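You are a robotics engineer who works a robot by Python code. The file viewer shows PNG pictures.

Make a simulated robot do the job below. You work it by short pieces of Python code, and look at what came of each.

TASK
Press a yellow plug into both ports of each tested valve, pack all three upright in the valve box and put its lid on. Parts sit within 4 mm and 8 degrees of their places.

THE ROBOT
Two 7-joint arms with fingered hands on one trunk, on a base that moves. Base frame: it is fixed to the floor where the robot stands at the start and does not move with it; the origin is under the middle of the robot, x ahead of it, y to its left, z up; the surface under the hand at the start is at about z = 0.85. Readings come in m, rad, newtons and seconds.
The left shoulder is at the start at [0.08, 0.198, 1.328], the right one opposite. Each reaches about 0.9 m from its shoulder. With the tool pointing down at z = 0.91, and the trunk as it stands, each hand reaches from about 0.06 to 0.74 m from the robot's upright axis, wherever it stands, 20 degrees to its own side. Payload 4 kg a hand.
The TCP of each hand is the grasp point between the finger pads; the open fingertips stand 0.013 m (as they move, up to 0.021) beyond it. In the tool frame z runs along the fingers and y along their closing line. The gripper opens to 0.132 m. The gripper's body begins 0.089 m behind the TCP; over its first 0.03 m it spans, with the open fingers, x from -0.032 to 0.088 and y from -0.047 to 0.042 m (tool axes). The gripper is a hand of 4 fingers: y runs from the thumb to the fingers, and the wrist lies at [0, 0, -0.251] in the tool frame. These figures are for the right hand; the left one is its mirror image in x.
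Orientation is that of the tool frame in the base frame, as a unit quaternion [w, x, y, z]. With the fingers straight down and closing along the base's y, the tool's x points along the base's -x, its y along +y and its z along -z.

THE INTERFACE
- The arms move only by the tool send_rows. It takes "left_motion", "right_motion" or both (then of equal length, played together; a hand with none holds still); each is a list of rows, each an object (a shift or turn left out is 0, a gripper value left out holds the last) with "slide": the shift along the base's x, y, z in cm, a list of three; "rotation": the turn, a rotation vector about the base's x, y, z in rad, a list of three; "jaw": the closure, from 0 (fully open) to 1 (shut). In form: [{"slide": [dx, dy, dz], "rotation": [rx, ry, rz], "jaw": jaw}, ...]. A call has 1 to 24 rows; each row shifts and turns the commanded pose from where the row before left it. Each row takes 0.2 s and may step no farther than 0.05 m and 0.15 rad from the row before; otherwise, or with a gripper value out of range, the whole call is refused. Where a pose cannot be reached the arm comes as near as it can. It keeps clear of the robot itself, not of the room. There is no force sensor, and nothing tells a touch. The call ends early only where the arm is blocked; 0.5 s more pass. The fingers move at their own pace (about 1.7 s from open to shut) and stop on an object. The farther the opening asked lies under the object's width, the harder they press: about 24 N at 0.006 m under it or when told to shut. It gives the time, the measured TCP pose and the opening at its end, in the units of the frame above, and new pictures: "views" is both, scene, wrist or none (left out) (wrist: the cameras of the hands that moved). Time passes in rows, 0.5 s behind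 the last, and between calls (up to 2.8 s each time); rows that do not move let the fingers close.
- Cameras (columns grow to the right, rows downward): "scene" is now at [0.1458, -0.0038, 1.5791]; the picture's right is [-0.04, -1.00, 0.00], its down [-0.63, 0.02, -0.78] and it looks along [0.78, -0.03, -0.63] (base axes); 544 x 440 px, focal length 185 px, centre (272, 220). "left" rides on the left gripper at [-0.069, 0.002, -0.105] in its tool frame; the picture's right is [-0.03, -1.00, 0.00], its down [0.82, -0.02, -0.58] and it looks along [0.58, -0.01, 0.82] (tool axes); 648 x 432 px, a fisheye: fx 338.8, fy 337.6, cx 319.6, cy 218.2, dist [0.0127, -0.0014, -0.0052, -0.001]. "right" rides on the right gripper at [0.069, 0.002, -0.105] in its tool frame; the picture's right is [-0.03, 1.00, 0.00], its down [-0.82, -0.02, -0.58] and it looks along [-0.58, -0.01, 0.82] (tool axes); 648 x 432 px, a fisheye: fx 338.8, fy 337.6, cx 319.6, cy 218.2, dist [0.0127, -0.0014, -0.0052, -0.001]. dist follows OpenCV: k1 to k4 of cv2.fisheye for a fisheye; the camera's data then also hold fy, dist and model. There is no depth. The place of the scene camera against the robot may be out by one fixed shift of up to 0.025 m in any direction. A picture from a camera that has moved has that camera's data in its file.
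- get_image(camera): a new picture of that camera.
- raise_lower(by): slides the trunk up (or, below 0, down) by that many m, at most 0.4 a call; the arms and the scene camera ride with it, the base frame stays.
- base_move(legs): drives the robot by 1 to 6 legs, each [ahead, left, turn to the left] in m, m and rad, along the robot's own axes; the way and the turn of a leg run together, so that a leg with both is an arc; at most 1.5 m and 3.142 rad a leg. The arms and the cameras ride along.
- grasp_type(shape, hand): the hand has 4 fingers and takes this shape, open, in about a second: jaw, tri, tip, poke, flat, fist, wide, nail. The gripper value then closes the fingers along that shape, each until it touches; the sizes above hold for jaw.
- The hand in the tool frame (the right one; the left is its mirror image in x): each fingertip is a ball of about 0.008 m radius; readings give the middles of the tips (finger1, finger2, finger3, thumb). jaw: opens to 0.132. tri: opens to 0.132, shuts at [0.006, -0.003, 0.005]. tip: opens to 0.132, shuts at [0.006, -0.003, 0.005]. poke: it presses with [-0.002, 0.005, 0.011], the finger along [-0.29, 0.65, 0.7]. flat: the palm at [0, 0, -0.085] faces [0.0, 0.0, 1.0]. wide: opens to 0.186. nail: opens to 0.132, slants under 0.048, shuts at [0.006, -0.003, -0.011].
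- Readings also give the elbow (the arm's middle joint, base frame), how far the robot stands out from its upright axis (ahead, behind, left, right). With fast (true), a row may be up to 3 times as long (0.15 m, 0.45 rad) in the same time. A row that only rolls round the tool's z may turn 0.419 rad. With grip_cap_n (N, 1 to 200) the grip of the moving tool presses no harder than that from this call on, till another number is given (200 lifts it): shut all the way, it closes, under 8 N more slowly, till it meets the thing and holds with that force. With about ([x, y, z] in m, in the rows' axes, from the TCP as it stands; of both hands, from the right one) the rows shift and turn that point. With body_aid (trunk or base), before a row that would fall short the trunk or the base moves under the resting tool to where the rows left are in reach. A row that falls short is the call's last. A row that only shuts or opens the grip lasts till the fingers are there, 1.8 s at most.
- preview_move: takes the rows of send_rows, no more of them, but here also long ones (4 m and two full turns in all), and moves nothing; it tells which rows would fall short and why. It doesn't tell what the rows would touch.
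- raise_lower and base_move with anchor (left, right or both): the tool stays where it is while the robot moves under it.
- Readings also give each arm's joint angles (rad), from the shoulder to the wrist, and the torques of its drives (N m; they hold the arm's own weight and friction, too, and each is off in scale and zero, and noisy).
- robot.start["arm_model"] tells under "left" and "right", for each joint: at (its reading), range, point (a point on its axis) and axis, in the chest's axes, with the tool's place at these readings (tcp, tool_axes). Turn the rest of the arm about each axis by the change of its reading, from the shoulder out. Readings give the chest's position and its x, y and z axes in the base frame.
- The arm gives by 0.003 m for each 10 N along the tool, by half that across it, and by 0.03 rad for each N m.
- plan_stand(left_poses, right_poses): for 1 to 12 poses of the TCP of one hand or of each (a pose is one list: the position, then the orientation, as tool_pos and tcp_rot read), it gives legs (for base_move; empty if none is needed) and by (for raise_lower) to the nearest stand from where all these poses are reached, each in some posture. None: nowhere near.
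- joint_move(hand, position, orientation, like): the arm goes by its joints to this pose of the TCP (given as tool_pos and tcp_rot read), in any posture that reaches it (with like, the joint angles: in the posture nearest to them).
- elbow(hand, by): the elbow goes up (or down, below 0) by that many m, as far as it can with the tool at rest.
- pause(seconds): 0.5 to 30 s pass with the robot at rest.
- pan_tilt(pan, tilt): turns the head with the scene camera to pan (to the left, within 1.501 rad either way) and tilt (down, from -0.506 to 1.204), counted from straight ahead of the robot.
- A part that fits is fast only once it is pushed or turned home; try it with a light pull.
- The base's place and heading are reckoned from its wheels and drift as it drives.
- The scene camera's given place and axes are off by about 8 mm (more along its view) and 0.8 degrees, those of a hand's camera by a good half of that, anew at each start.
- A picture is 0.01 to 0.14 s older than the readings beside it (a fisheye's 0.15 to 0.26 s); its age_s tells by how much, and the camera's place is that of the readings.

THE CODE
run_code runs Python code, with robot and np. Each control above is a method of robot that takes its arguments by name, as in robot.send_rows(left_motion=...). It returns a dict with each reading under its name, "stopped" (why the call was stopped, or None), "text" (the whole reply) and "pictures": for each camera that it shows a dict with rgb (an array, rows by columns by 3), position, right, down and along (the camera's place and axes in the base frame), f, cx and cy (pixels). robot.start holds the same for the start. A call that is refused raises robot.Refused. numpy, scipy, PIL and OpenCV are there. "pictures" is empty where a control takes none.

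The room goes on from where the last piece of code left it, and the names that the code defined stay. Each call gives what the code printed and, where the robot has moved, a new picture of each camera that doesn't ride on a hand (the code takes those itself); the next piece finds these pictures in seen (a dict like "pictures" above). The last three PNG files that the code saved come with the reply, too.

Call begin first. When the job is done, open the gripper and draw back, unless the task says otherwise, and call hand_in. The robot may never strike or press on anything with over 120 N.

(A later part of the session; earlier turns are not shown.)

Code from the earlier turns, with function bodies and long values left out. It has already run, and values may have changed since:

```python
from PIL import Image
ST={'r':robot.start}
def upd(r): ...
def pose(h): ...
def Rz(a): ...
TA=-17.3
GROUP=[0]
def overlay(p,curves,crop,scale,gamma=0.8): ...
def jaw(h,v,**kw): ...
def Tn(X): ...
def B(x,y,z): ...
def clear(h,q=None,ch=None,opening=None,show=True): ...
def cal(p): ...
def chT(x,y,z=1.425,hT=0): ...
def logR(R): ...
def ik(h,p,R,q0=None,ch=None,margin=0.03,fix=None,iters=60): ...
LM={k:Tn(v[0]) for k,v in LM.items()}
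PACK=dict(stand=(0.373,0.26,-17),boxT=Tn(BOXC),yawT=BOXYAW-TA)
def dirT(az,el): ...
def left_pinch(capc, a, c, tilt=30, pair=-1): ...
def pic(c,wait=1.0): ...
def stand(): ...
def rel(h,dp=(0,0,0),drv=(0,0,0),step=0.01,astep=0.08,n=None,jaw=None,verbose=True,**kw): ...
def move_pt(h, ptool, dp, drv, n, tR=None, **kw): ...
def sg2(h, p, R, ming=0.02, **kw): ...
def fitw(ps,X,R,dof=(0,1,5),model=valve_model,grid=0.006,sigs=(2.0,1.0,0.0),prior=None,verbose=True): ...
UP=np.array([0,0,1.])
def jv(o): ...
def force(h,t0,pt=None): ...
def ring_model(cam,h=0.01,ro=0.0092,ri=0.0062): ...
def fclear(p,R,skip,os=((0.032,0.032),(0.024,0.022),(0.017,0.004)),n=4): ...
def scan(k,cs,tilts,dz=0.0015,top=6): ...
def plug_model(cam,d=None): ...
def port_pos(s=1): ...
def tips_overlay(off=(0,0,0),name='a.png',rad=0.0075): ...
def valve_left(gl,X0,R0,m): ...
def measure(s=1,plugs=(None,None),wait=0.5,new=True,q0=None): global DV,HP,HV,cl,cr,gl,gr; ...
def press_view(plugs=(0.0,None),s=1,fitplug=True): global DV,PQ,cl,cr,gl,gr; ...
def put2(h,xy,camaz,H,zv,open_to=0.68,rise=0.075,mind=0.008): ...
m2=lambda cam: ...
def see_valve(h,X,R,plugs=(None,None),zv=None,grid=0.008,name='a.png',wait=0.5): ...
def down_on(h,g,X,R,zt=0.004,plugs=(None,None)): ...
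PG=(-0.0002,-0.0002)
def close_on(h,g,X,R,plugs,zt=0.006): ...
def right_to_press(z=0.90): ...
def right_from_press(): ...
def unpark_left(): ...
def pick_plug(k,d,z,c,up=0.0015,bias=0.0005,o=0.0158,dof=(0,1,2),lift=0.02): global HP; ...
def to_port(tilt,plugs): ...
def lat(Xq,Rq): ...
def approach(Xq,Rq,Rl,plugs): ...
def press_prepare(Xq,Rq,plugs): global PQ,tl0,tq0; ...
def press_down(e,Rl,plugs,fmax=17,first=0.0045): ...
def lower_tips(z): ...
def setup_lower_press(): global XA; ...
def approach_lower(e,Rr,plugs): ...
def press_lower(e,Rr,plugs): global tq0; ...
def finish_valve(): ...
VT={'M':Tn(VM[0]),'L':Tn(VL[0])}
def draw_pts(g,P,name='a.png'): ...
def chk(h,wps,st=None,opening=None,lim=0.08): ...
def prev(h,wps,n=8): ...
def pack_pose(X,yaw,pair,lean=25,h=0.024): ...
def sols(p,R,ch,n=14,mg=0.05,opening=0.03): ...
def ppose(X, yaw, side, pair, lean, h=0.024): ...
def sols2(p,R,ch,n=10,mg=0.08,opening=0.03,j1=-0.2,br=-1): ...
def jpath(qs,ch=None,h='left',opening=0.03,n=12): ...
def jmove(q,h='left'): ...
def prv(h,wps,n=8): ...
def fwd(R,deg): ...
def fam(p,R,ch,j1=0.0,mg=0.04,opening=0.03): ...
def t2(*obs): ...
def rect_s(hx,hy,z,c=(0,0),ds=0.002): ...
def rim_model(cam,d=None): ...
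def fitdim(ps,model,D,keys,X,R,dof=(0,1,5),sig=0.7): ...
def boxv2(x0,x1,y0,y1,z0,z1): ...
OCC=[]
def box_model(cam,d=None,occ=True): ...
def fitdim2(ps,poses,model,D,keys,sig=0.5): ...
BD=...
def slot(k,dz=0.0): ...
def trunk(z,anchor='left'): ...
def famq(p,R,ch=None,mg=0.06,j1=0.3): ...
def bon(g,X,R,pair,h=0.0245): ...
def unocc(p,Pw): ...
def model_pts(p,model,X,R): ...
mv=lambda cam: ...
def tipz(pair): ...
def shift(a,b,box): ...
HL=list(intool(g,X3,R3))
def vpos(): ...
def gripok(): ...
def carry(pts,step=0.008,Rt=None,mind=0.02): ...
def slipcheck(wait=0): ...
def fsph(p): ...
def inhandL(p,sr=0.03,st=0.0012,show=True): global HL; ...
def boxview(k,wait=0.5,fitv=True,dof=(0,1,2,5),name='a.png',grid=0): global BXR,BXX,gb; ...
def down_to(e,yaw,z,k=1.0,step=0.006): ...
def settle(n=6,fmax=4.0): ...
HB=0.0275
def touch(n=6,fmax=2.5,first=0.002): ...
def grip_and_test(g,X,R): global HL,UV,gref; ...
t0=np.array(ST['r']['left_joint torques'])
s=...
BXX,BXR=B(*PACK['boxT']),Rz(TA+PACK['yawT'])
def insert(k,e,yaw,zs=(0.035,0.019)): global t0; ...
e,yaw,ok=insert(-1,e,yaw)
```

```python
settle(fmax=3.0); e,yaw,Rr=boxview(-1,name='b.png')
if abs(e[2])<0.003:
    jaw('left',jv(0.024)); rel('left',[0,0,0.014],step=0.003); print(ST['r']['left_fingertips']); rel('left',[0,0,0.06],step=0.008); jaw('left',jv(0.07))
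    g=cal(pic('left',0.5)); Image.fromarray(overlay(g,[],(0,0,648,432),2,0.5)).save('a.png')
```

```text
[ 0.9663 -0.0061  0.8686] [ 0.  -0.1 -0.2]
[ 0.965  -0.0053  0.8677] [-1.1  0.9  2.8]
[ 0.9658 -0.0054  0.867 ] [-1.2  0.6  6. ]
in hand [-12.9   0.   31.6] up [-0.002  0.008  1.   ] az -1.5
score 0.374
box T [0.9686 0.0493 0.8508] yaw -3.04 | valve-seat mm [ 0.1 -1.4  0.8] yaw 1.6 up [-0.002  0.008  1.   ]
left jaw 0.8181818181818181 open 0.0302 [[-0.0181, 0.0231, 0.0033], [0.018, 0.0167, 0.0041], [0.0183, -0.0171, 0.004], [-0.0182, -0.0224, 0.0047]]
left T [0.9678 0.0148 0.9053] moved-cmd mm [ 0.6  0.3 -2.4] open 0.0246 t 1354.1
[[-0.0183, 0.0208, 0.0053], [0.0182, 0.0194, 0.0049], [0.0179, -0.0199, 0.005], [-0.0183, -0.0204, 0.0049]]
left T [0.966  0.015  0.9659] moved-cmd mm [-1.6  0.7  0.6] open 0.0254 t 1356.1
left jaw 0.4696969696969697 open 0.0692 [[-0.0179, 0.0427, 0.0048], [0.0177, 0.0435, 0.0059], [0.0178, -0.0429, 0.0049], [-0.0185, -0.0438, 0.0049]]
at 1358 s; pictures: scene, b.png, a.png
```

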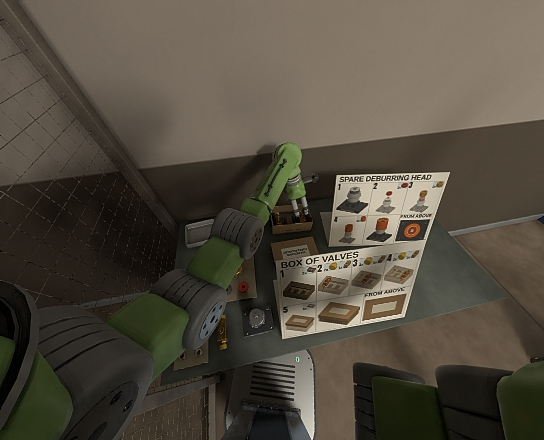

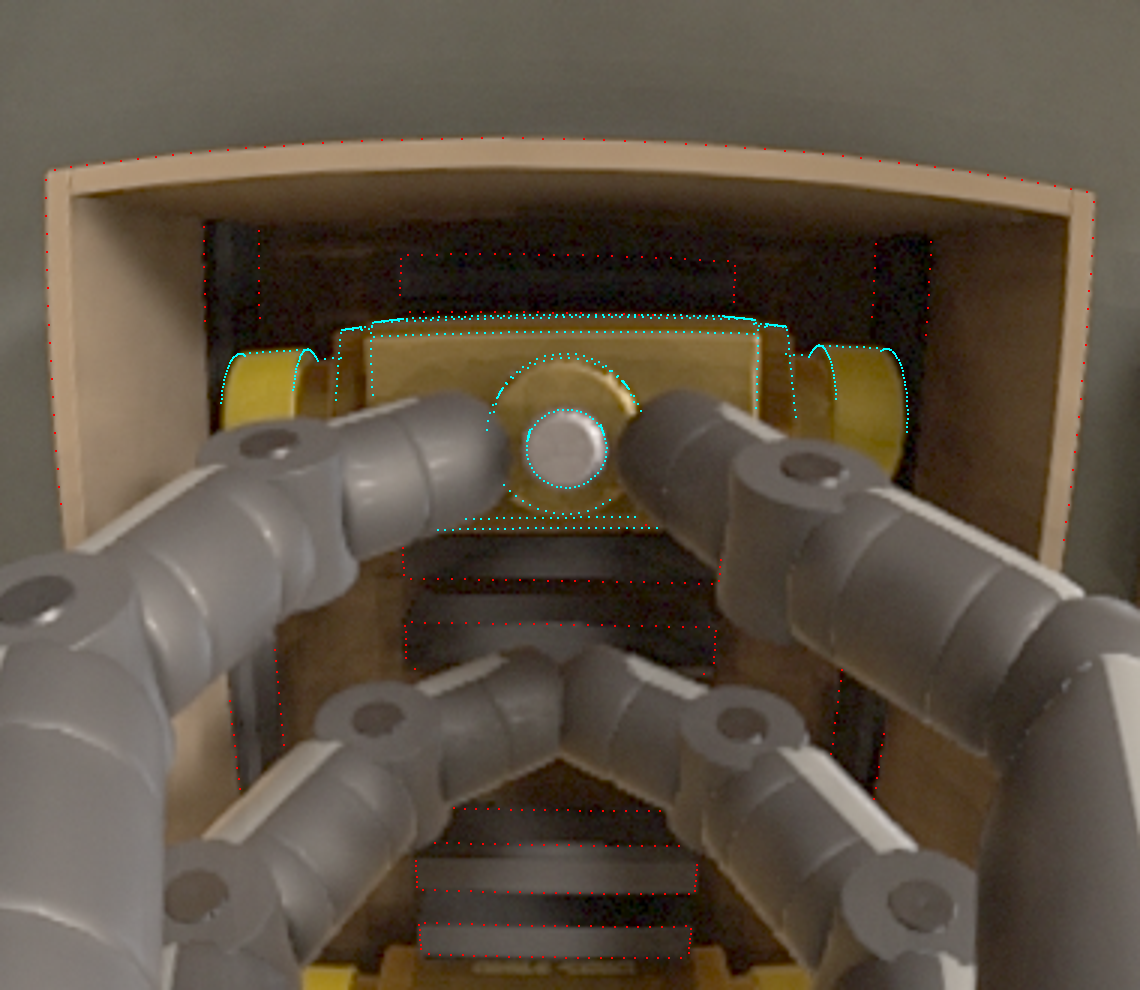

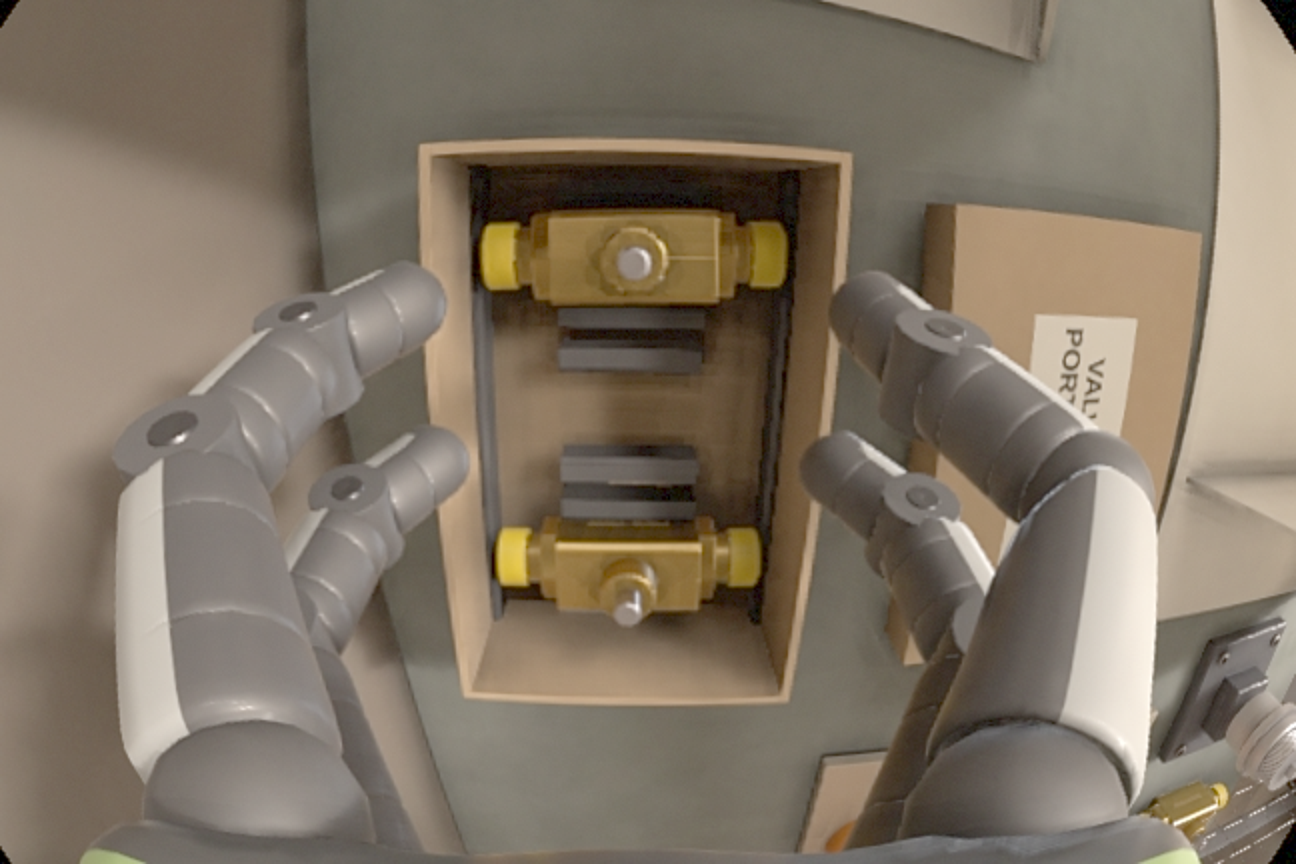

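```python
FILLED=[1,-1]
def audit(g,ks):
    global BXX,BXR
    OCC[:]=[boxv2(-0.048,0.048,j*BD['pitch']-0.014,j*BD['pitch']+0.014,0.004,0.031) for j in ks]
    BXX,BXR=fitw([g],BXX,BXR,dof=(0,1,2,5),model=box_model,grid=0.002,sigs=(1.0,0.5,0.0)); print('box',Tn(BXX).round(4),(np.degrees(np.arctan2(BXR[1,0],BXR[0,0]))-TA).round(2)); out=[]
    for k in ks:
        X0=BXX+BXR@[0,k*BD['pitch'],0.0154]; X,R=fitw([g],X0,BXR,dof=range(6),model=mv,grid=0.002,sigs=(0.7,0.0),verbose=False); Rr=BXR.T@R
        print(k,'off mm',(BXR.T@(X-X0)*1000).round(1),'rot deg',np.degrees(logR(Rr)).round(1)); out.append((X,R))
    return out
audit(g,FILLED)
LT=np.array([0.803,0.068,0.864])
sx,sy,sh=stand()
for cz in (1.42,1.38,1.35):
  for lean in (0,10,20):
    for dy in (0,0.03):
        p,R=left_pinch(B(LT[0],LT[1]+dy,0.866),UP,dirT(-90,0),-lean,0)
        S=sols2(p,R,chT(sx,sy,cz,sh),j1=-0.4,opening=0.132,n=8); print(cz,lean,dy,len(S),S[:1], S[-1][:3] if S else '')
```

```text
score 0.483
box [0.969  0.0498 0.851 ] -3.04
1 off mm [-0.3 -2.1  2.6] rot deg [ 0.4 -0.5  0.4]
-1 off mm [-0.4 -1.1  3.1] rot deg [-0.4 -0.5  1.5]
1.42 0 0 6 [(0.004, 'sheet1', 'elbow', array([-0.53,  0.47, -0.12,  1.32,  0.7 , -2.07,  1.52]))] (-0.001, 'sheet1', 'elbow')
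1.42 0 0.03 8 [(0.019, 'sheet1', 'fore', array([-0.48,  0.31,  0.06,  1.33,  0.72, -2.11,  1.5 ]))] (0.011, 'sheet1', 'fore')
1.42 10 0 5 [(0.025, 'sheet1', 'fore', array([-0.46,  0.17,  0.29,  1.21,  0.74, -1.89,  1.37]))] (0.019, 'sheet1', 'fore')
1.42 10 0.03 6 [(0.042, 'sheet1', 'fore', array([-0.41,  0.43, -0.37,  1.68,  0.79, -1.99,  1.38]))] (0.034, 'sheet1', 'fore')
1.42 20 0 6 [(0.048, 'sheet1', 'fore', array([-0.38,  0.07,  0.31,  1.29,  0.81, -1.75,  1.22]))] (0.043, 'sheet1', 'fore')
1.42 20 0.03 7 [(0.064, 'sheet1', 'fore', array([-0.32,  0.05,  0.24,  1.41,  0.85, -1.81,  1.2 ]))] (0.057, 'sheet1', 'fore')
1.38 0 0 6 [(0.009, 'sheet1', 'elbow', array([-0.53,  0.36,  0.13,  1.3 ,  0.8 , -2.24,  1.63]))] (-0.001, 'sheet1', 'elbow')
1.38 0 0.03 8 [(0.025, 'sheet1', 'elbow', array([-0.48,  0.36, -0.02,  1.49,  0.86, -2.32,  1.63]))] (0.011, 'sheet1', 'fore')
1.38 10 0 6 [(0.033, 'sheet1', 'fore', array([-0.46,  0.32, -0.  ,  1.52,  0.86, -2.12,  1.51]))] (0.022, 'sheet1', 'fore')
1.38 10 0.03 6 [(0.046, 'sheet1', 'fore', array([-0.41,  0.11,  0.31,  1.41,  0.87, -2.13,  1.46]))] (0.04, 'sheet1', 'fore')
1.38 20 0 6 [(0.053, 'sheet1', 'fore', array([-0.38,  0.04,  0.39,  1.36,  0.88, -1.91,  1.32]))] (0.04, 'sheet1', 'fore')
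1.38 20 0.03 4 [(0.064, 'head', 'elbow', array([-0.32,  0.21, -0.07,  1.71,  0.96, -2.02,  1.35]))] (0.051, 'fence', 'upper')
1.35 0 0 6 [(0.015, 'sheet1', 'elbow', array([-0.53,  0.61, -0.35,  1.63,  0.93, -2.43,  1.75]))] (0.004, 'sheet1', 'elbow')
1.35 0 0.03 8 [(0.028, 'sheet1', 'elbow', array([-0.48,  0.37, -0.01,  1.56,  0.98, -2.49,  1.76]))] (0.011, 'sheet1', 'fore')
1.35 10 0 6 [(0.037, 'sheet1', 'elbow', array([-0.46,  0.4 , -0.12,  1.66,  0.96, -2.28,  1.62]))] (0.018, 'sheet1', 'fore')
1.35 10 0.03 8 [(0.049, 'sheet1', 'fore', array([-0.41,  0.11,  0.35,  1.46,  0.95, -2.26,  1.56]))] (0.034, 'sheet1', 'fore')
1.35 20 0 7 [(0.056, 'sheet1', 'fore', array([-0.38, -0.03,  0.57,  1.31,  0.93, -1.99,  1.38]))] (0.042, 'sheet1', 'fore')
1.35 20 0.03 7 [(0.068, 'sheet1', 'fore', array([-0.32, -0.17,  0.74,  1.26,  0.93, -1.98,  1.32]))] (0.046, 'fence', 'upper')
at 1358 s; pictures: none, as the robot has not moved
```

```python
R22=ppose(np.zeros(3),0,-1,1,22)[1]
jaw('left',jv(0.027))
r=sg2('left',B(0.955,0.20,0.975),R22,step=0.025,mind=0.03)
r=sg2('left',B(0.88,0.36,0.96),R22,step=0.025,mind=0.03)
trunk(1.43)
r=sg2('left',B(0.81,0.385,0.95),R22,step=0.012,mind=0.025); print(ST['r']['left_joint angles'],ST['r']['chest position'][2])
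def anchorcheck(wps):
    cur=np.array(stand()); cz=ST['r']['chest position'][2]; q=np.array(ST['r']['left_joint angles']); p,R=pose('left')
    for w in wps:
        worst={}
        for t in np.linspace(0,1,6)[1:]:
            s=cur+(np.array(w)-cur)*t; ch=chT(s[0],s[1],cz,s[2]); q,e=ik('left',p,R,q,ch,0.0)
            for h,qq in (('left',q),('right',None)):
                for k,v in clear(h,qq,ch,0.03,False).items():
                    if (h,k) not in worst or v[0]<worst[(h,k)][0]: worst[(h,k)]=v
        print(w,q.round(2),round(e,4),{k:v for k,v in worst.items() if v[0]<0.07}); cur=np.array(w)
WB=[(0.25,0.22,stand()[2]),(0.25,0.22,-5),(0.205,0.218,-5)]
anchorcheck(WB)
for lean in (20,22,25): print(sols2(*ppose(B(*VT['R']),0,-1,1,lean,h=0.027),chT(0.205,0.218,1.42,-5),j1=0.3)[:2])
```

```text
left jaw 0.7954545454545454 open 0.026 [[-0.018, 0.0201, 0.0049], [0.0182, 0.0186, 0.005], [0.0175, -0.0185, 0.0048], [-0.0181, -0.0195, 0.0052]]
left at [ 0.9751 -0.0865  0.9743] err mm [-2.0343 -0.1427 -0.7   ] ang 0.16 open 0.0276 t 1361.3
left {'wall': (0.078, 'wrist')}
left at [0.9536 0.0899 0.9607] err mm [1.4871 1.3318 0.7   ] ang 0.43 open 0.0276 t 1363.5
left {'orange': (0.05, 'finger'), 'fence': (0.072, 'wrist')}
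chest 1.358 tool moved [-0.4 -0.3 -1.1] [0.396, -0.384, 1.368, 0.876, 1.321, -2.407, 0.935] 1366.2
left at [0.8935 0.1344 0.9503] err mm [1.0389 1.4847 0.3   ] ang 0.23 open 0.0276 t 1368.6
left {'orange': (0.048, 'finger'), 'ring': (0.066, 'finger'), 'fence': (0.052, 'wrist')}
[0.483, -0.724, 1.471, 1.103, 1.333, -2.44, 0.869] 1.358
(0.25, 0.22, np.float64(-17.116516343169042)) [ 0.52 -0.19  1.26  0.74  1.3  -2.4   0.8 ] 0.0 {('left', 'orange'): (0.048, 'finger'), ('left', 'ring'): (0.067, 'finger'), ('left', 'fence'): (0.05, 'wrist')}
(0.25, 0.22, -5) [ 0.24 -0.01  1.14  0.67  1.24 -2.32  0.8 ] 0.0 {('left', 'orange'): (0.048, 'finger'), ('left', 'ring'): (0.067, 'finger'), ('left', 'fence'): (0.05, 'wrist')}
(0.205, 0.218, -5) [ 0.23  0.24  0.95  0.56  1.19 -2.24  0.74] 0.0 {('left', 'orange'): (0.048, 'finger'), ('left', 'ring'): (0.067, 'finger'), ('left', 'fence'): (0.05, 'wrist')}
[(0.045, 'head', 'finger', array([ 0.19, -0.14, -0.08,  2.11,  1.32, -2.46,  0.97])), (0.045, 'head', 'finger', array([ 0.19, -0.44,  0.47,  1.79,  1.24, -2.35,  0.87]))]
[(0.046, 'head', 'finger', array([ 0.22, -0.35,  0.33,  1.87,  1.31, -2.4 ,  0.89])), (0.046, 'head', 'finger', array([ 0.22, -0.41,  0.42,  1.81,  1.29, -2.37,  0.87]))]
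[(0.046, 'head', 'finger', array([ 0.27, -0.21,  0.07,  2.  ,  1.41, -2.46,  0.92])), (0.046, 'head', 'finger', array([ 0.27, -1.  ,  1.58,  0.88,  1.03, -1.87,  0.39]))]
at 1369 s; pictures: scene
```

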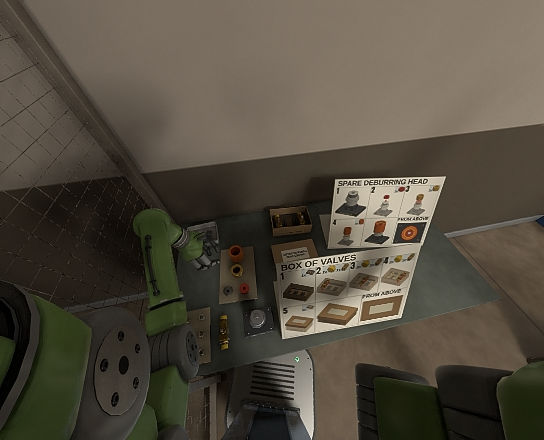

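```python
def base_anchor(wps):
    cur=np.array(stand()); legs=[]; p0=pose('left')[0]
    for w in wps:
        d=Rz(-cur[2])[:2,:2]@(np.array(w[:2])-cur[:2]); dth=np.radians(w[2]-cur[2])
        if np.hypot(*d)>0.008: legs.append([float(d[0]),float(d[1]),0.]); cur[:2]=w[:2]
        if abs(dth)>0.015: legs.append([0.,0.,float(dth)]); cur[2]=w[2]
    r=upd(robot.base_move(legs=legs,anchor='left')); GROUP[0]+=1
    print('stand',np.round(stand(),3),'tool moved',((pose('left')[0]-p0)*1000).round(1),r['left_joint angles'],r['chest position'][2],'t',r['t']); return r
r=base_anchor([(0.25,0.22,stand()[2]),(0.25,0.22,-5),(0.18,0.215,-5)])
r=upd(robot.raise_lower(by=0.07)); print(r['chest position'],Tn(pose('left')[0]))
g=cal(pic('left',0.6)); draw_pts(g,[B(*v) for v in LM.values()])
```

```text
stand [ 0.178  0.213 -4.626] tool moved [-1.  -2.1 -2.1] [0.22, 0.354, 0.878, 0.483, 1.148, -2.182, 0.689] 1.3537 t 1375.1
[0.2406, 0.1506, 1.4219] [0.8087 0.3836 1.019 ]
at 1377 s; pictures: scene, a.png
```

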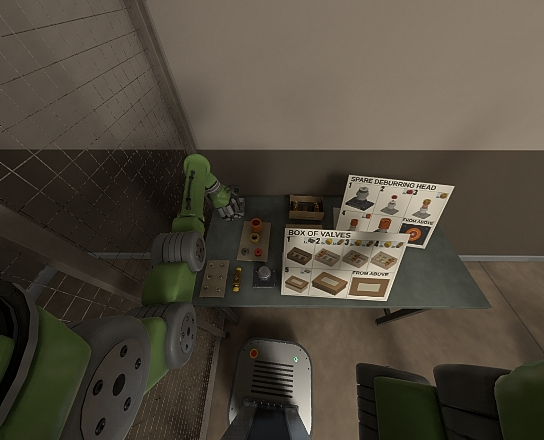

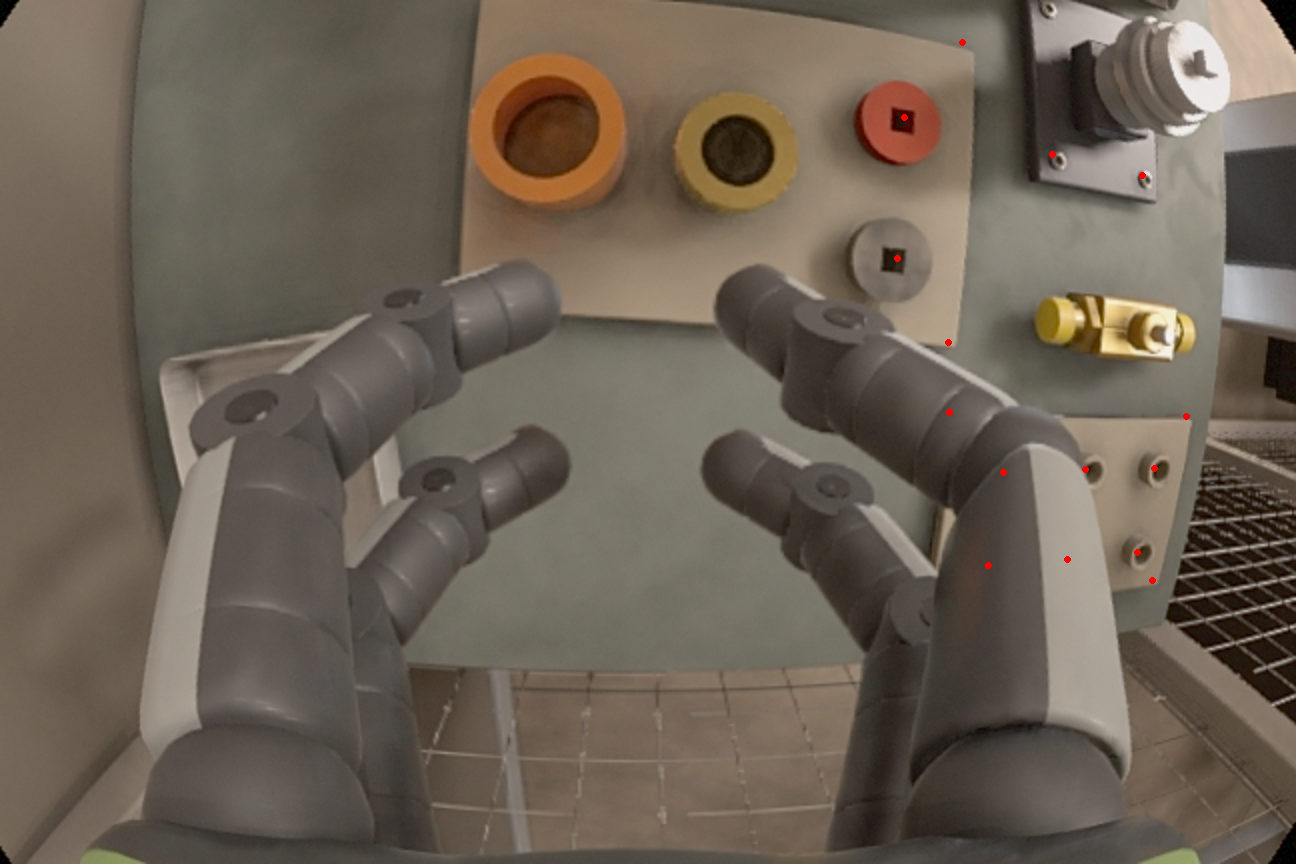

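```python
PAIR=1
r=sg2('left',B(0.68,0.36,0.965),R22,step=0.02,mind=0.025); print(ST['r']['left_joint angles'])
wR=ppose(B(*VT['R'])*[1,1,0]+[0,0,0.865+0.035],0,-1,1,22,h=HB)
r=sg2('left',*wR,step=0.01,mind=0.02); print(ST['r']['left_joint angles'],ST['r']['chest position'][2])
g,X,R=see_valve('left',B(*VT['R']),Rz(TA),PG,zv=0.8645); d,dy=bon(g,X,R,PAIR,h=HB)
```

```text
left at [0.7616 0.148  0.9639] err mm [ 0.7741  1.0427 -1.1   ] ang 0.07 open 0.0276 t 1379.2
left {'fence': (0.076, 'wrist')}
[0.211, -0.326, 1.229, 0.815, 1.155, -2.185, 0.705]
left at [0.6551 0.1682 0.94  ] err mm [-2.2725 -0.7332  1.1212] ang 0.17 open 0.0276 t 1382.2
left {'head': (0.043, 'finger')}
[0.218, -0.712, 1.145, 1.311, 1.187, -2.232, 0.737] 1.4192
score 0.379
valve T [0.5723 0.3676 0.865 ] az 0.2 in tool [46.6 -0.7 63.6]
target-tip mm (T) [ -0.7   4.5 -37.5] yaw err 0.1 closing tilt -0.0
at 1383 s; pictures: scene, a.png
```

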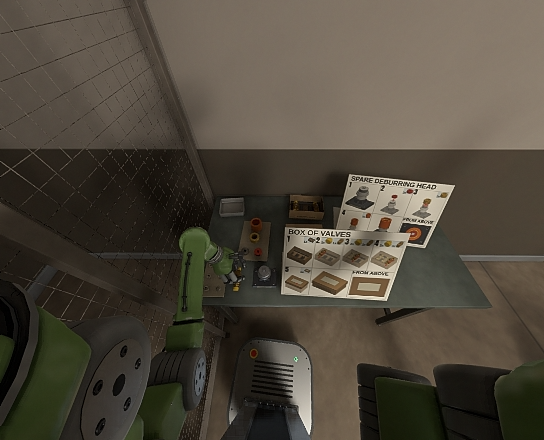

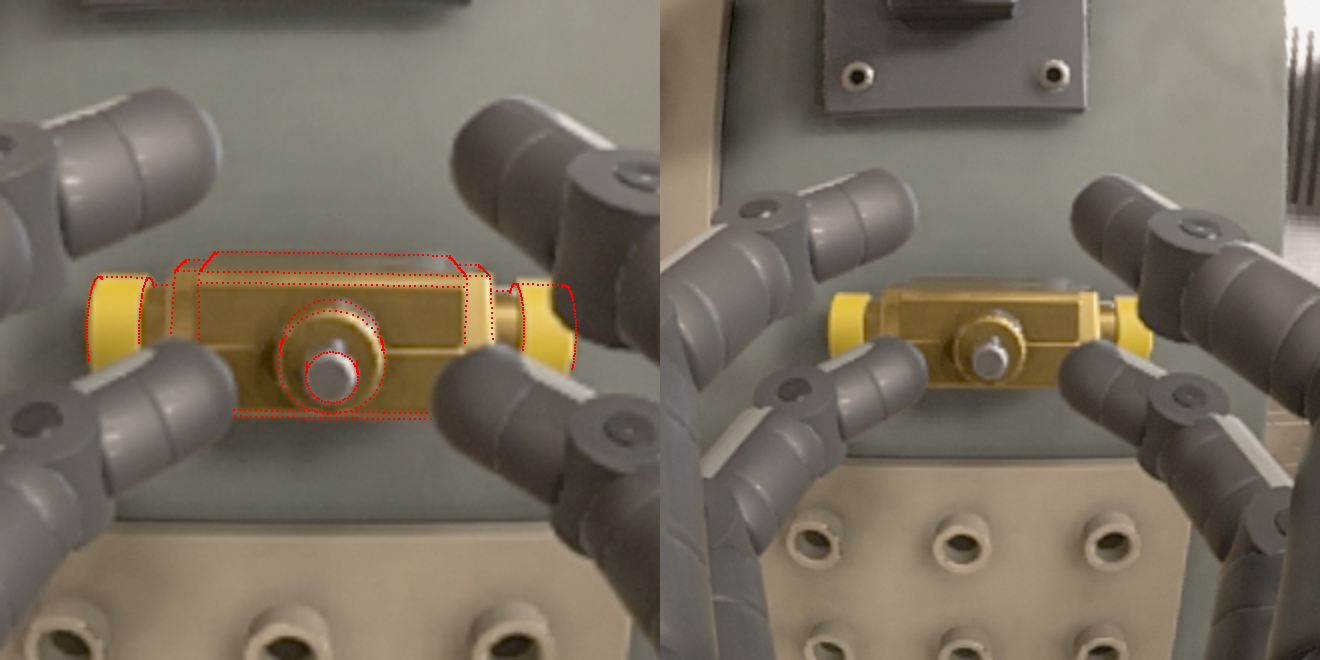

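```python
pt=[PAIR*0.018,0,0.005]
move_pt('left',pt,d+[0,0,0.015],[0,0,dy],6)
g,X,R=see_valve('left',X,R,PG,zv=0.8645,grid=0.003); d,dy=bon(g,X,R,PAIR,h=HB)
move_pt('left',pt,d+[0,0,0.004],[0,0,dy],4)
g,X,R=see_valve('left',X,R,PG,zv=0.8645,grid=0.002); d,dy=bon(g,X,R,PAIR,h=HB); t0=np.array(ST['r']['left_joint torques'])
rel('left',d+[0,0,0.0008],n=3); print(force('left',t0))
g,X,R=see_valve('left',X,R,PG,zv=0.8645,grid=0.002); d,dy=bon(g,X,R,PAIR,h=HB); print(force('left',t0),Tn(tipz(PAIR))); clear('left');
```

```text
score 0.366
valve T [0.5725 0.3674 0.8641] az -0.0 in tool [33.  -0.  43.5]
target-tip mm (T) [ -0.   -0.5 -13.8] yaw err -0.1 closing tilt -0.0
score 0.356
valve T [0.5726 0.3694 0.8628] az 0.3 in tool [29.4  0.2 35.1]
target-tip mm (T) [ 0.2 -0.7 -4.7] yaw err 0.0 closing tilt -0.0
left T [0.5736 0.3546 0.9039] moved-cmd mm [0.9 0.  0.4] open 0.0278 t 1387.5
[ 1.5 -0.4  2.8]
score 0.363
valve T [0.5734 0.3686 0.8644] az 0.3 in tool [28.9 -0.4 31.5]
target-tip mm (T) [-0.3  0.3 -1.1] yaw err 0.1 closing tilt 0.1
[-0.8 -0.5  4.7] [0.5734 0.3694 0.8925]
left {'head': (0.049, 'finger')}
at 1388 s; pictures: scene, a.png
```

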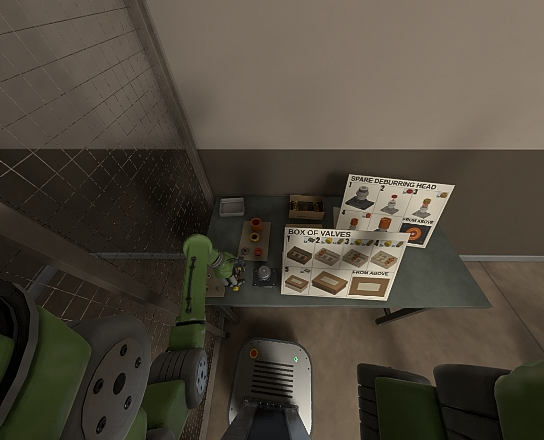

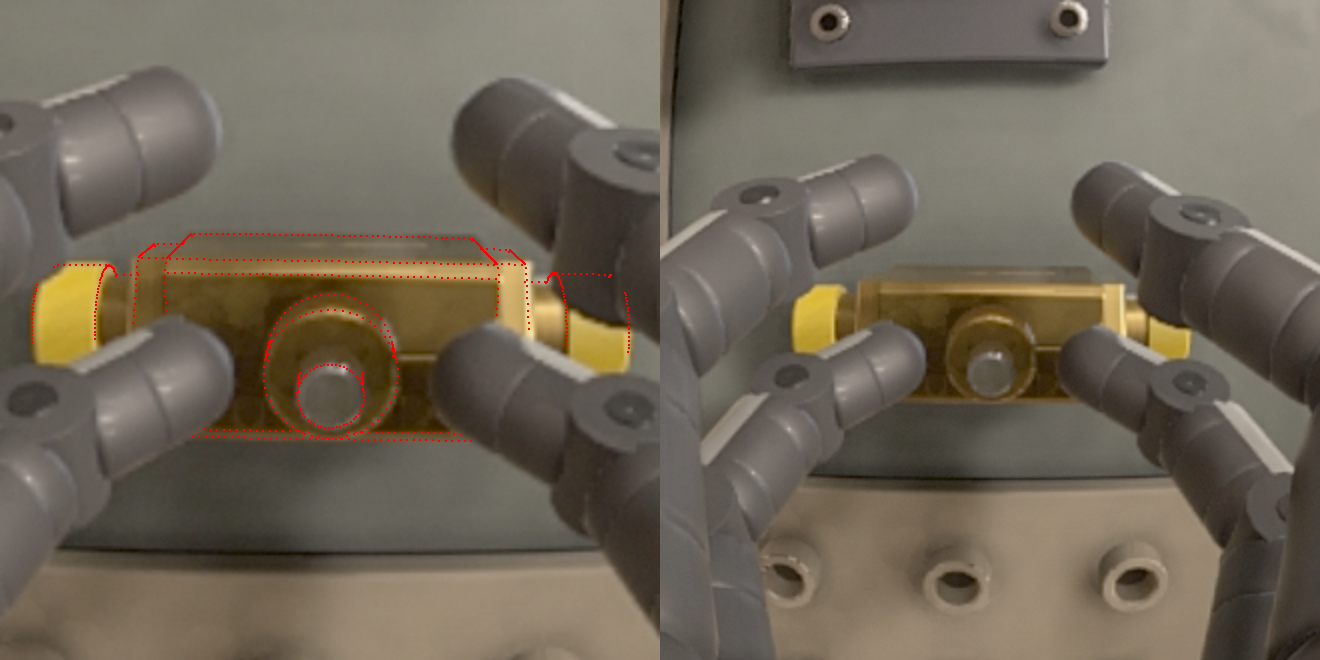

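```python
def favg(n=3):
    F=[]
    for i in range(n): upd(robot.pause(seconds=0.5)); F.append(force('left',t0))
    return np.mean(F,0).round(1)
print(favg())
rel('left',[0,0,-0.001],n=1); print(favg())
g,X,R=see_valve('left',X,R,PG,zv=0.8645,grid=0.002); d,dy=bon(g,X,R,PAIR,h=HB); print(ST['r']['left_fingertips'])
```

```text
[ 0.  -0.4  4.4]
left T [0.5734 0.3548 0.9041] moved-cmd mm [-0.2  0.1  1. ] open 0.0274 t 1390.0
[-0.3 -0.6  6.8]
score 0.363
valve T [0.5731 0.3683 0.8649] az 0.2 in tool [28.4 -0.7 31.5]
target-tip mm (T) [-0.6 -0.1 -0.9] yaw err -0.0 closing tilt 0.1
[[-0.0182, 0.0211, 0.0055], [0.0181, 0.0228, 0.005], [0.018, -0.0215, 0.005], [-0.0181, -0.0215, 0.0041]]
at 1392 s; pictures: scene, a.png
```

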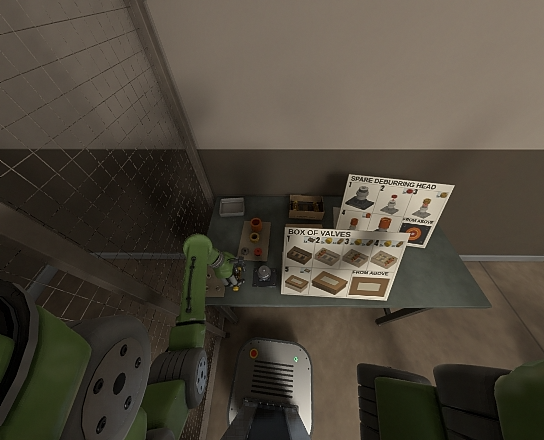

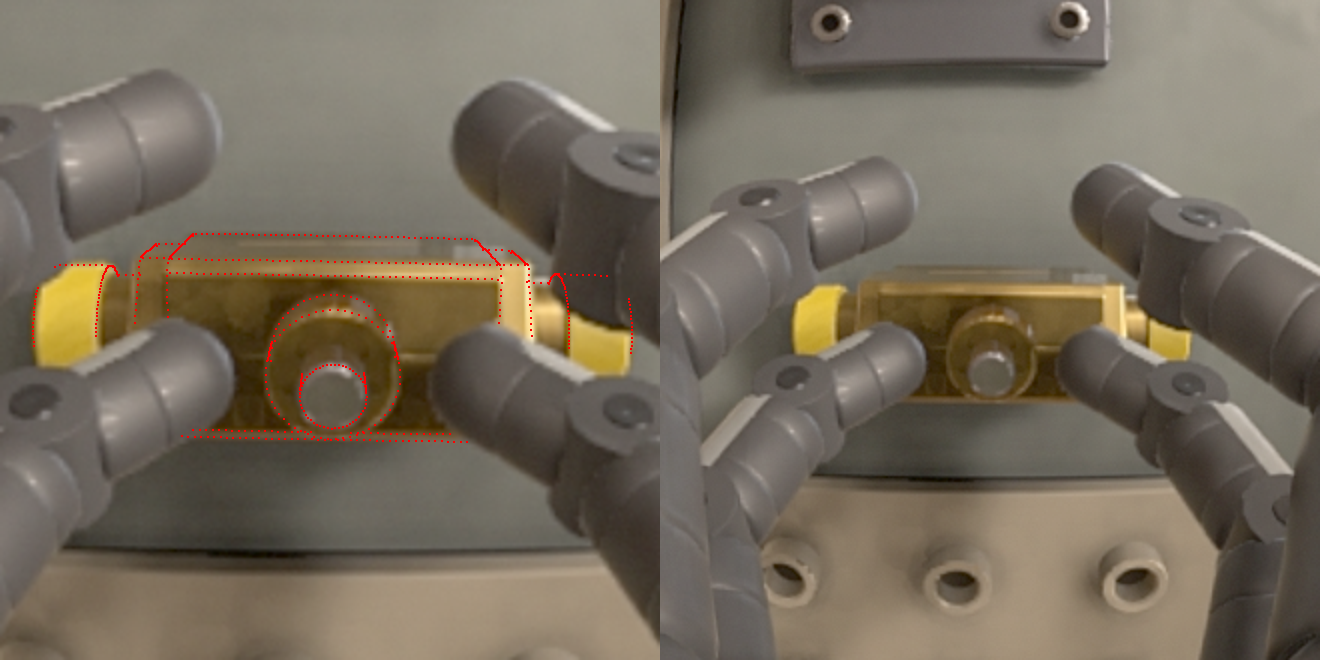

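```python
rel('left',[0,0,0.002],n=2); F=favg(); print(F)
if F[2]>2.2: rel('left',[0,0,0.0007],n=1); F=favg(); print(F)
g,X,R=see_valve('left',X,R,PG,zv=0.8645,grid=0.002); d,dy=bon(g,X,R,PAIR,h=HB)
```

```text
left T [0.5732 0.3549 0.9043] moved-cmd mm [-0.2  0.2 -1.7] open 0.0282 t 1392.9
[-0.2 -0.   1. ]
score 0.368
valve T [0.5719 0.368  0.8641] az 0.1 in tool [28.4 -0.2 31.4]
target-tip mm (T) [-0.2 -0.2 -0.9] yaw err -0.0 closing tilt -0.0
at 1395 s; pictures: scene, a.png
```

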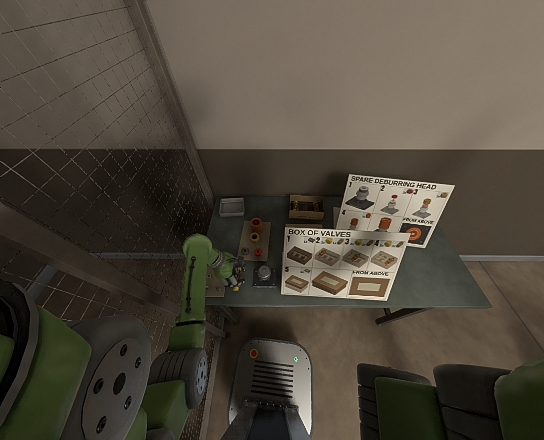

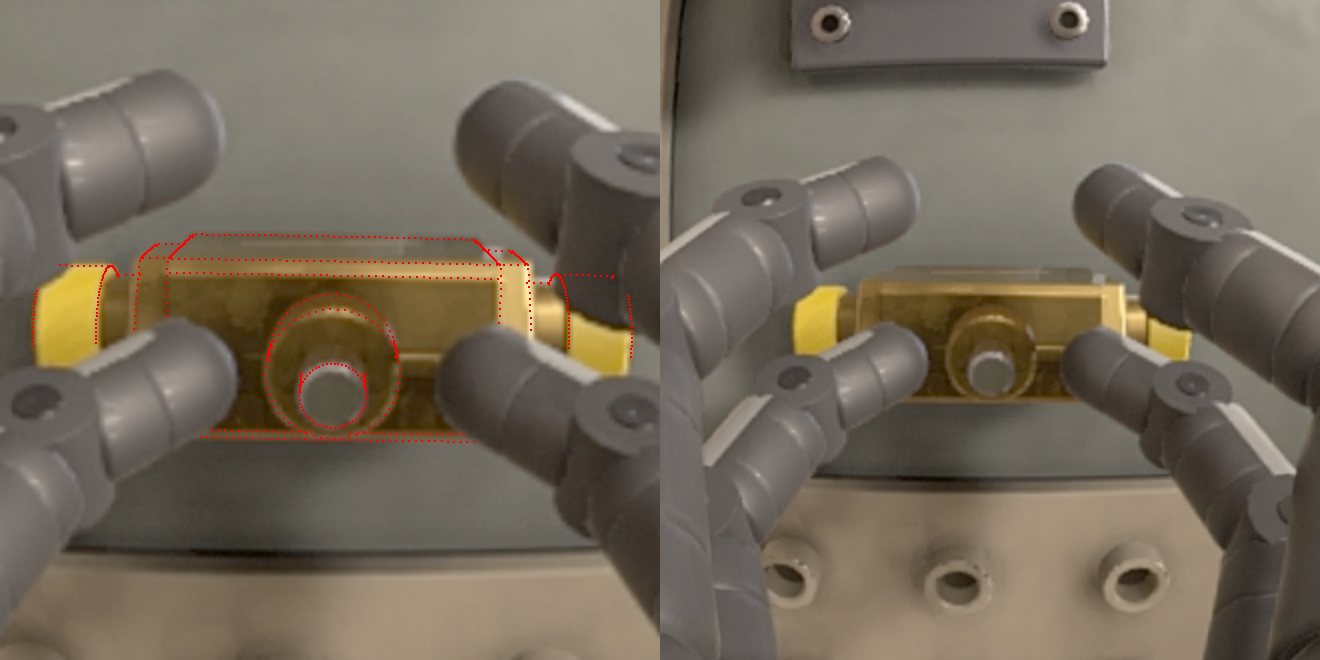

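```python
grip_and_test(g,X,R)
```

```text
left jaw 1.0 open 0.0055 [[-0.0179, 0.004, 0.0045], [0.0185, 0.0136, 0.0039], [0.0183, -0.014, 0.0047], [-0.0181, -0.0057, 0.0038]]
[-0.3  0.5 -2. ]
in hand [28.3 -0.1 31. ] up [ 0.003 -0.002  1.   ] az -0.1
left T [0.5732 0.3544 0.9107] moved-cmd mm [ 0.9  0.6 -0.7] open 0.0055 t 1402.0
[ 0.1 -0.5 -4.1]
stem (np.float64(-0.2), np.float64(-0.4), 0.8) [0.236, -0.67, 1.063, 1.286, 1.131, -2.145, 0.642]
[[-0.0179, 0.004, 0.0045], [0.0185, 0.0136, 0.0039], [0.0183, -0.014, 0.0047], [-0.0181, -0.0057, 0.0038]] True
stem (np.float64(-0.2), np.float64(-0.4), 0.79) [0.236, -0.67, 1.063, 1.286, 1.129, -2.145, 0.642]
[[-0.0179, 0.004, 0.0045], [0.0185, 0.0136, 0.0039], [0.0183, -0.014, 0.0047], [-0.0181, -0.0057, 0.0038]] True
in hand [28.2 -0.1 30.6] up [ 0.003 -0.011  1.   ] az 0.1
at 1407 s; pictures: scene, a.png
```

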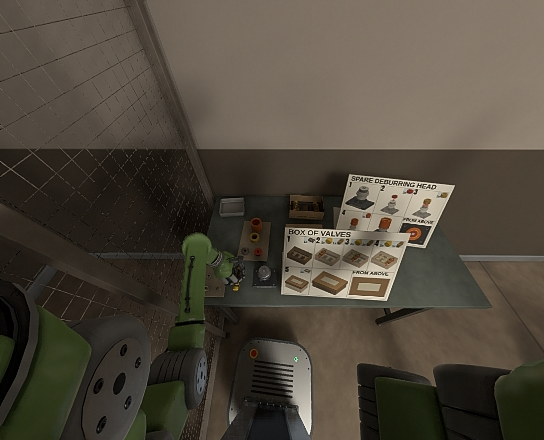

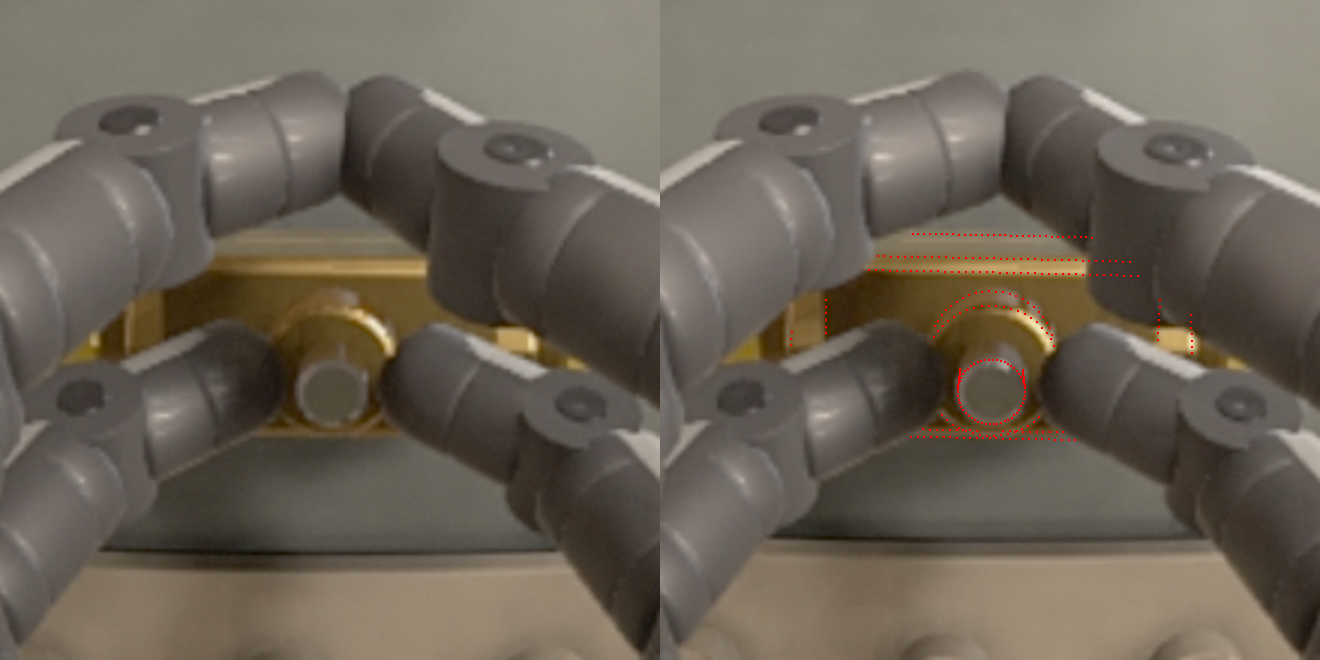

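```python
Rc=pose('left')[1]
w=[(B(*P)-Rc@HL[0],Rc) for P in ((0.585,0.372,0.897),(0.66,0.395,0.899),(0.79,0.41,0.89))]
chk('left',w,opening=0.02)
if prv('left',w):
    ok=carry([(0.585,0.372,0.897),(0.66,0.395,0.899),(0.79,0.41,0.89)],Rt=Rc); p=slipcheck(); Xv,Rv=inhandL(p); print(ST['r']['chest position'][2])
    WF=[(0.25,0.22,stand()[2]),(0.25,0.22,-17),(0.345,0.252,-17)]
    anchorcheck(WF)
    Image.fromarray(overlay(p,[],(0,0,648,432),2,0.55)).save('a.png')
```

```text
[0.585 0.357 0.936] [ 0.25 -0.65  1.13  1.25  1.19 -2.23  0.71] 2e-05 {'head': (0.048, 'finger'), 'fence': (0.078, 'wrist')}
[0.66  0.38  0.938] [ 0.27 -0.32  1.05  0.99  1.19 -2.23  0.68] 0.0 {'head': (0.054, 'finger'), 'fence': (0.055, 'wrist')}
[0.79  0.395 0.929] [ 0.25  0.36  0.61  0.59  1.04 -2.    0.5 ] 0.0 {'orange': (0.047, 'finger'), 'ring': (0.053, 'finger'), 'fence': (0.04, 'wrist')}
left at [0.6693 0.1724 0.9364] err mm [-0.0763  0.1692  0.4032] ang 0.0 open 0.0055 t 1407.7
left {'head': (0.05, 'finger')}
left at [0.7497 0.1725 0.9387] err mm [1.8763 0.1671 0.7032] ang 0.16 open 0.0055 t 1410.5
left {'fence': (0.056, 'wrist')}
left at [0.8766 0.1474 0.9279] err mm [ 0.0606 -1.3265 -1.0968] ang 0.11 open 0.0055 t 1414.7
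left {'orange': (0.051, 'finger'), 'ring': (0.054, 'finger'), 'fence': (0.039, 'wrist')}
stem (np.float64(3.6), np.float64(1.6), 0.48) [0.25, 0.335, 0.66, 0.569, 1.04, -1.993, 0.501]
in hand [27.9 -0.2 30.5] up [ 0.002 -0.018  1.   ] az 0.3
1.4189
(0.25, 0.22, np.float64(-4.626036409317095)) [ 0.25 -0.03  0.92  0.77  1.11 -2.12  0.6 ] 0.0 {('left', 'orange'): (0.044, 'finger'), ('left', 'ring'): (0.052, 'finger'), ('left', 'fence'): (0.041, 'wrist')}
(0.25, 0.22, -17) [ 0.54 -0.2   1.01  0.86  1.15 -2.2   0.59] 0.0 {('left', 'orange'): (0.044, 'finger'), ('left', 'ring'): (0.052, 'finger'), ('left', 'fence'): (0.041, 'wrist')}
(0.345, 0.252, -17) [ 0.52 -0.64  1.17  1.18  1.17 -2.22  0.63] 0.0 {('left', 'orange'): (0.044, 'finger'), ('left', 'ring'): (0.052, 'finger'), ('left', 'fence'): (0.041, 'wrist')}
at 1415 s; pictures: scene, a.png
```

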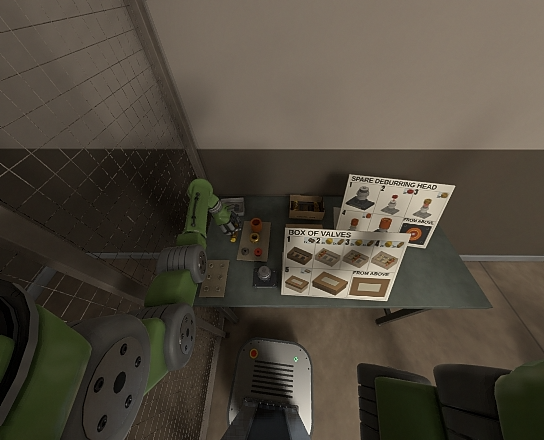

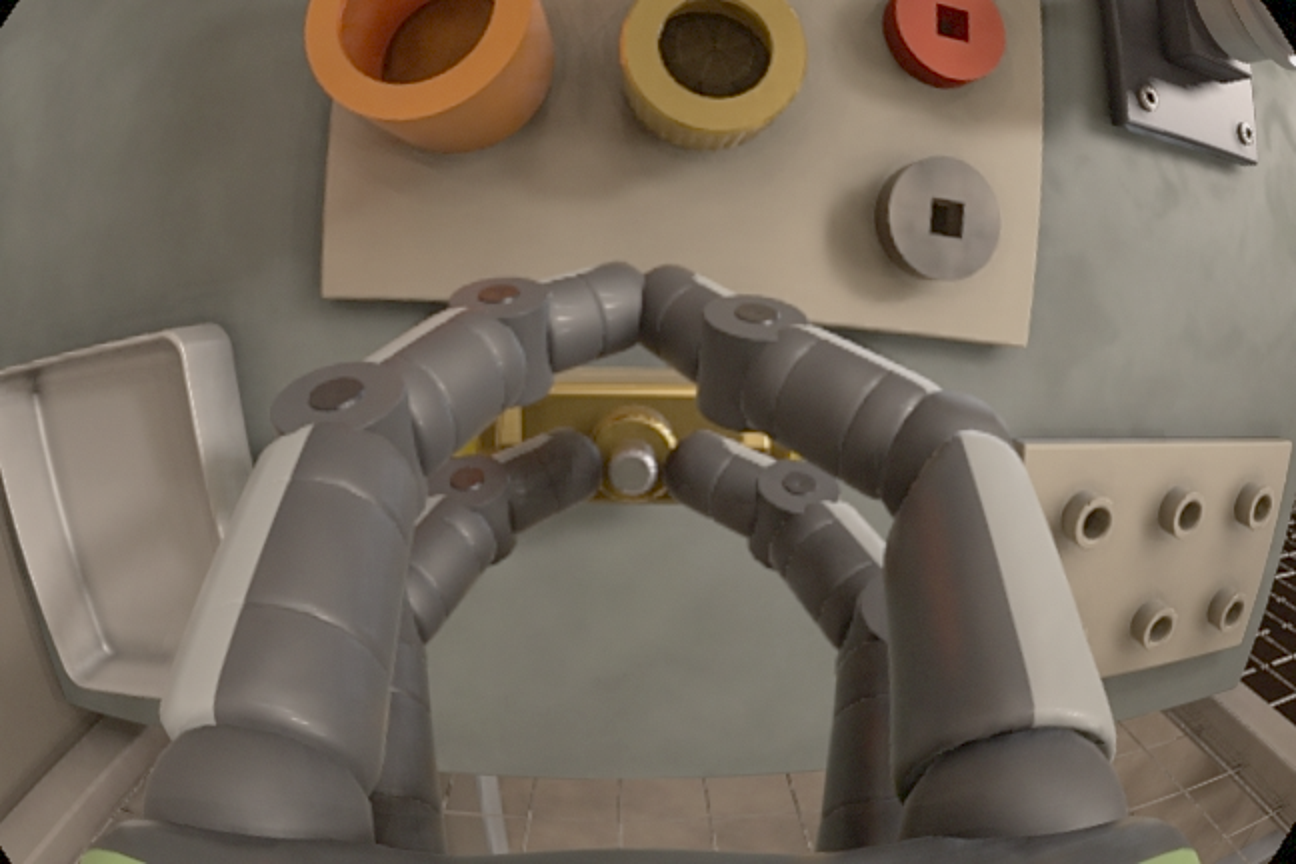

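```python
gref=p
r=base_anchor(WF[:2]); p=slipcheck()
ok=gripok() and not r.get('stopped') and carry([(0.835,0.412,0.893)])
if ok:
    r=base_anchor([(0.345,0.252,stand()[2])]); p=slipcheck(); Xv,Rv=inhandL(p); print(gripok())
draw_pts(p,[B(*v) for v in LM.values()])
```

```text
stand [  0.25    0.219 -16.601] tool moved [ 1.   1.1 -0.5] [0.55, -0.218, 1.025, 0.874, 1.162, -2.208, 0.585] 1.4172 t 1419.1
stem (np.float64(0.0), np.float64(-0.6), 0.98) [0.55, -0.218, 1.025, 0.874, 1.162, -2.208, 0.585]
left at [0.9207 0.1393 0.9302] err mm [ 0.4692  1.7049 -1.5574] ang 0.23 open 0.0055 t 1420.7
left {'orange': (0.045, 'finger'), 'ring': (0.07, 'finger'), 'fence': (0.036, 'wrist')}
stand [  0.35    0.256 -16.715] tool moved [ 3.6 -1.4  0.9] [0.504, -0.492, 1.162, 1.033, 1.169, -2.213, 0.637] 1.4154 t 1423.2
stem (np.float64(-0.2), np.float64(-1.4), 0.97) [0.504, -0.492, 1.162, 1.033, 1.169, -2.213, 0.637]
in hand [27.7 -0.3 30.2] up [ 0.005 -0.037  0.999] az 0.9
True
at 1424 s; pictures: scene, a.png
```

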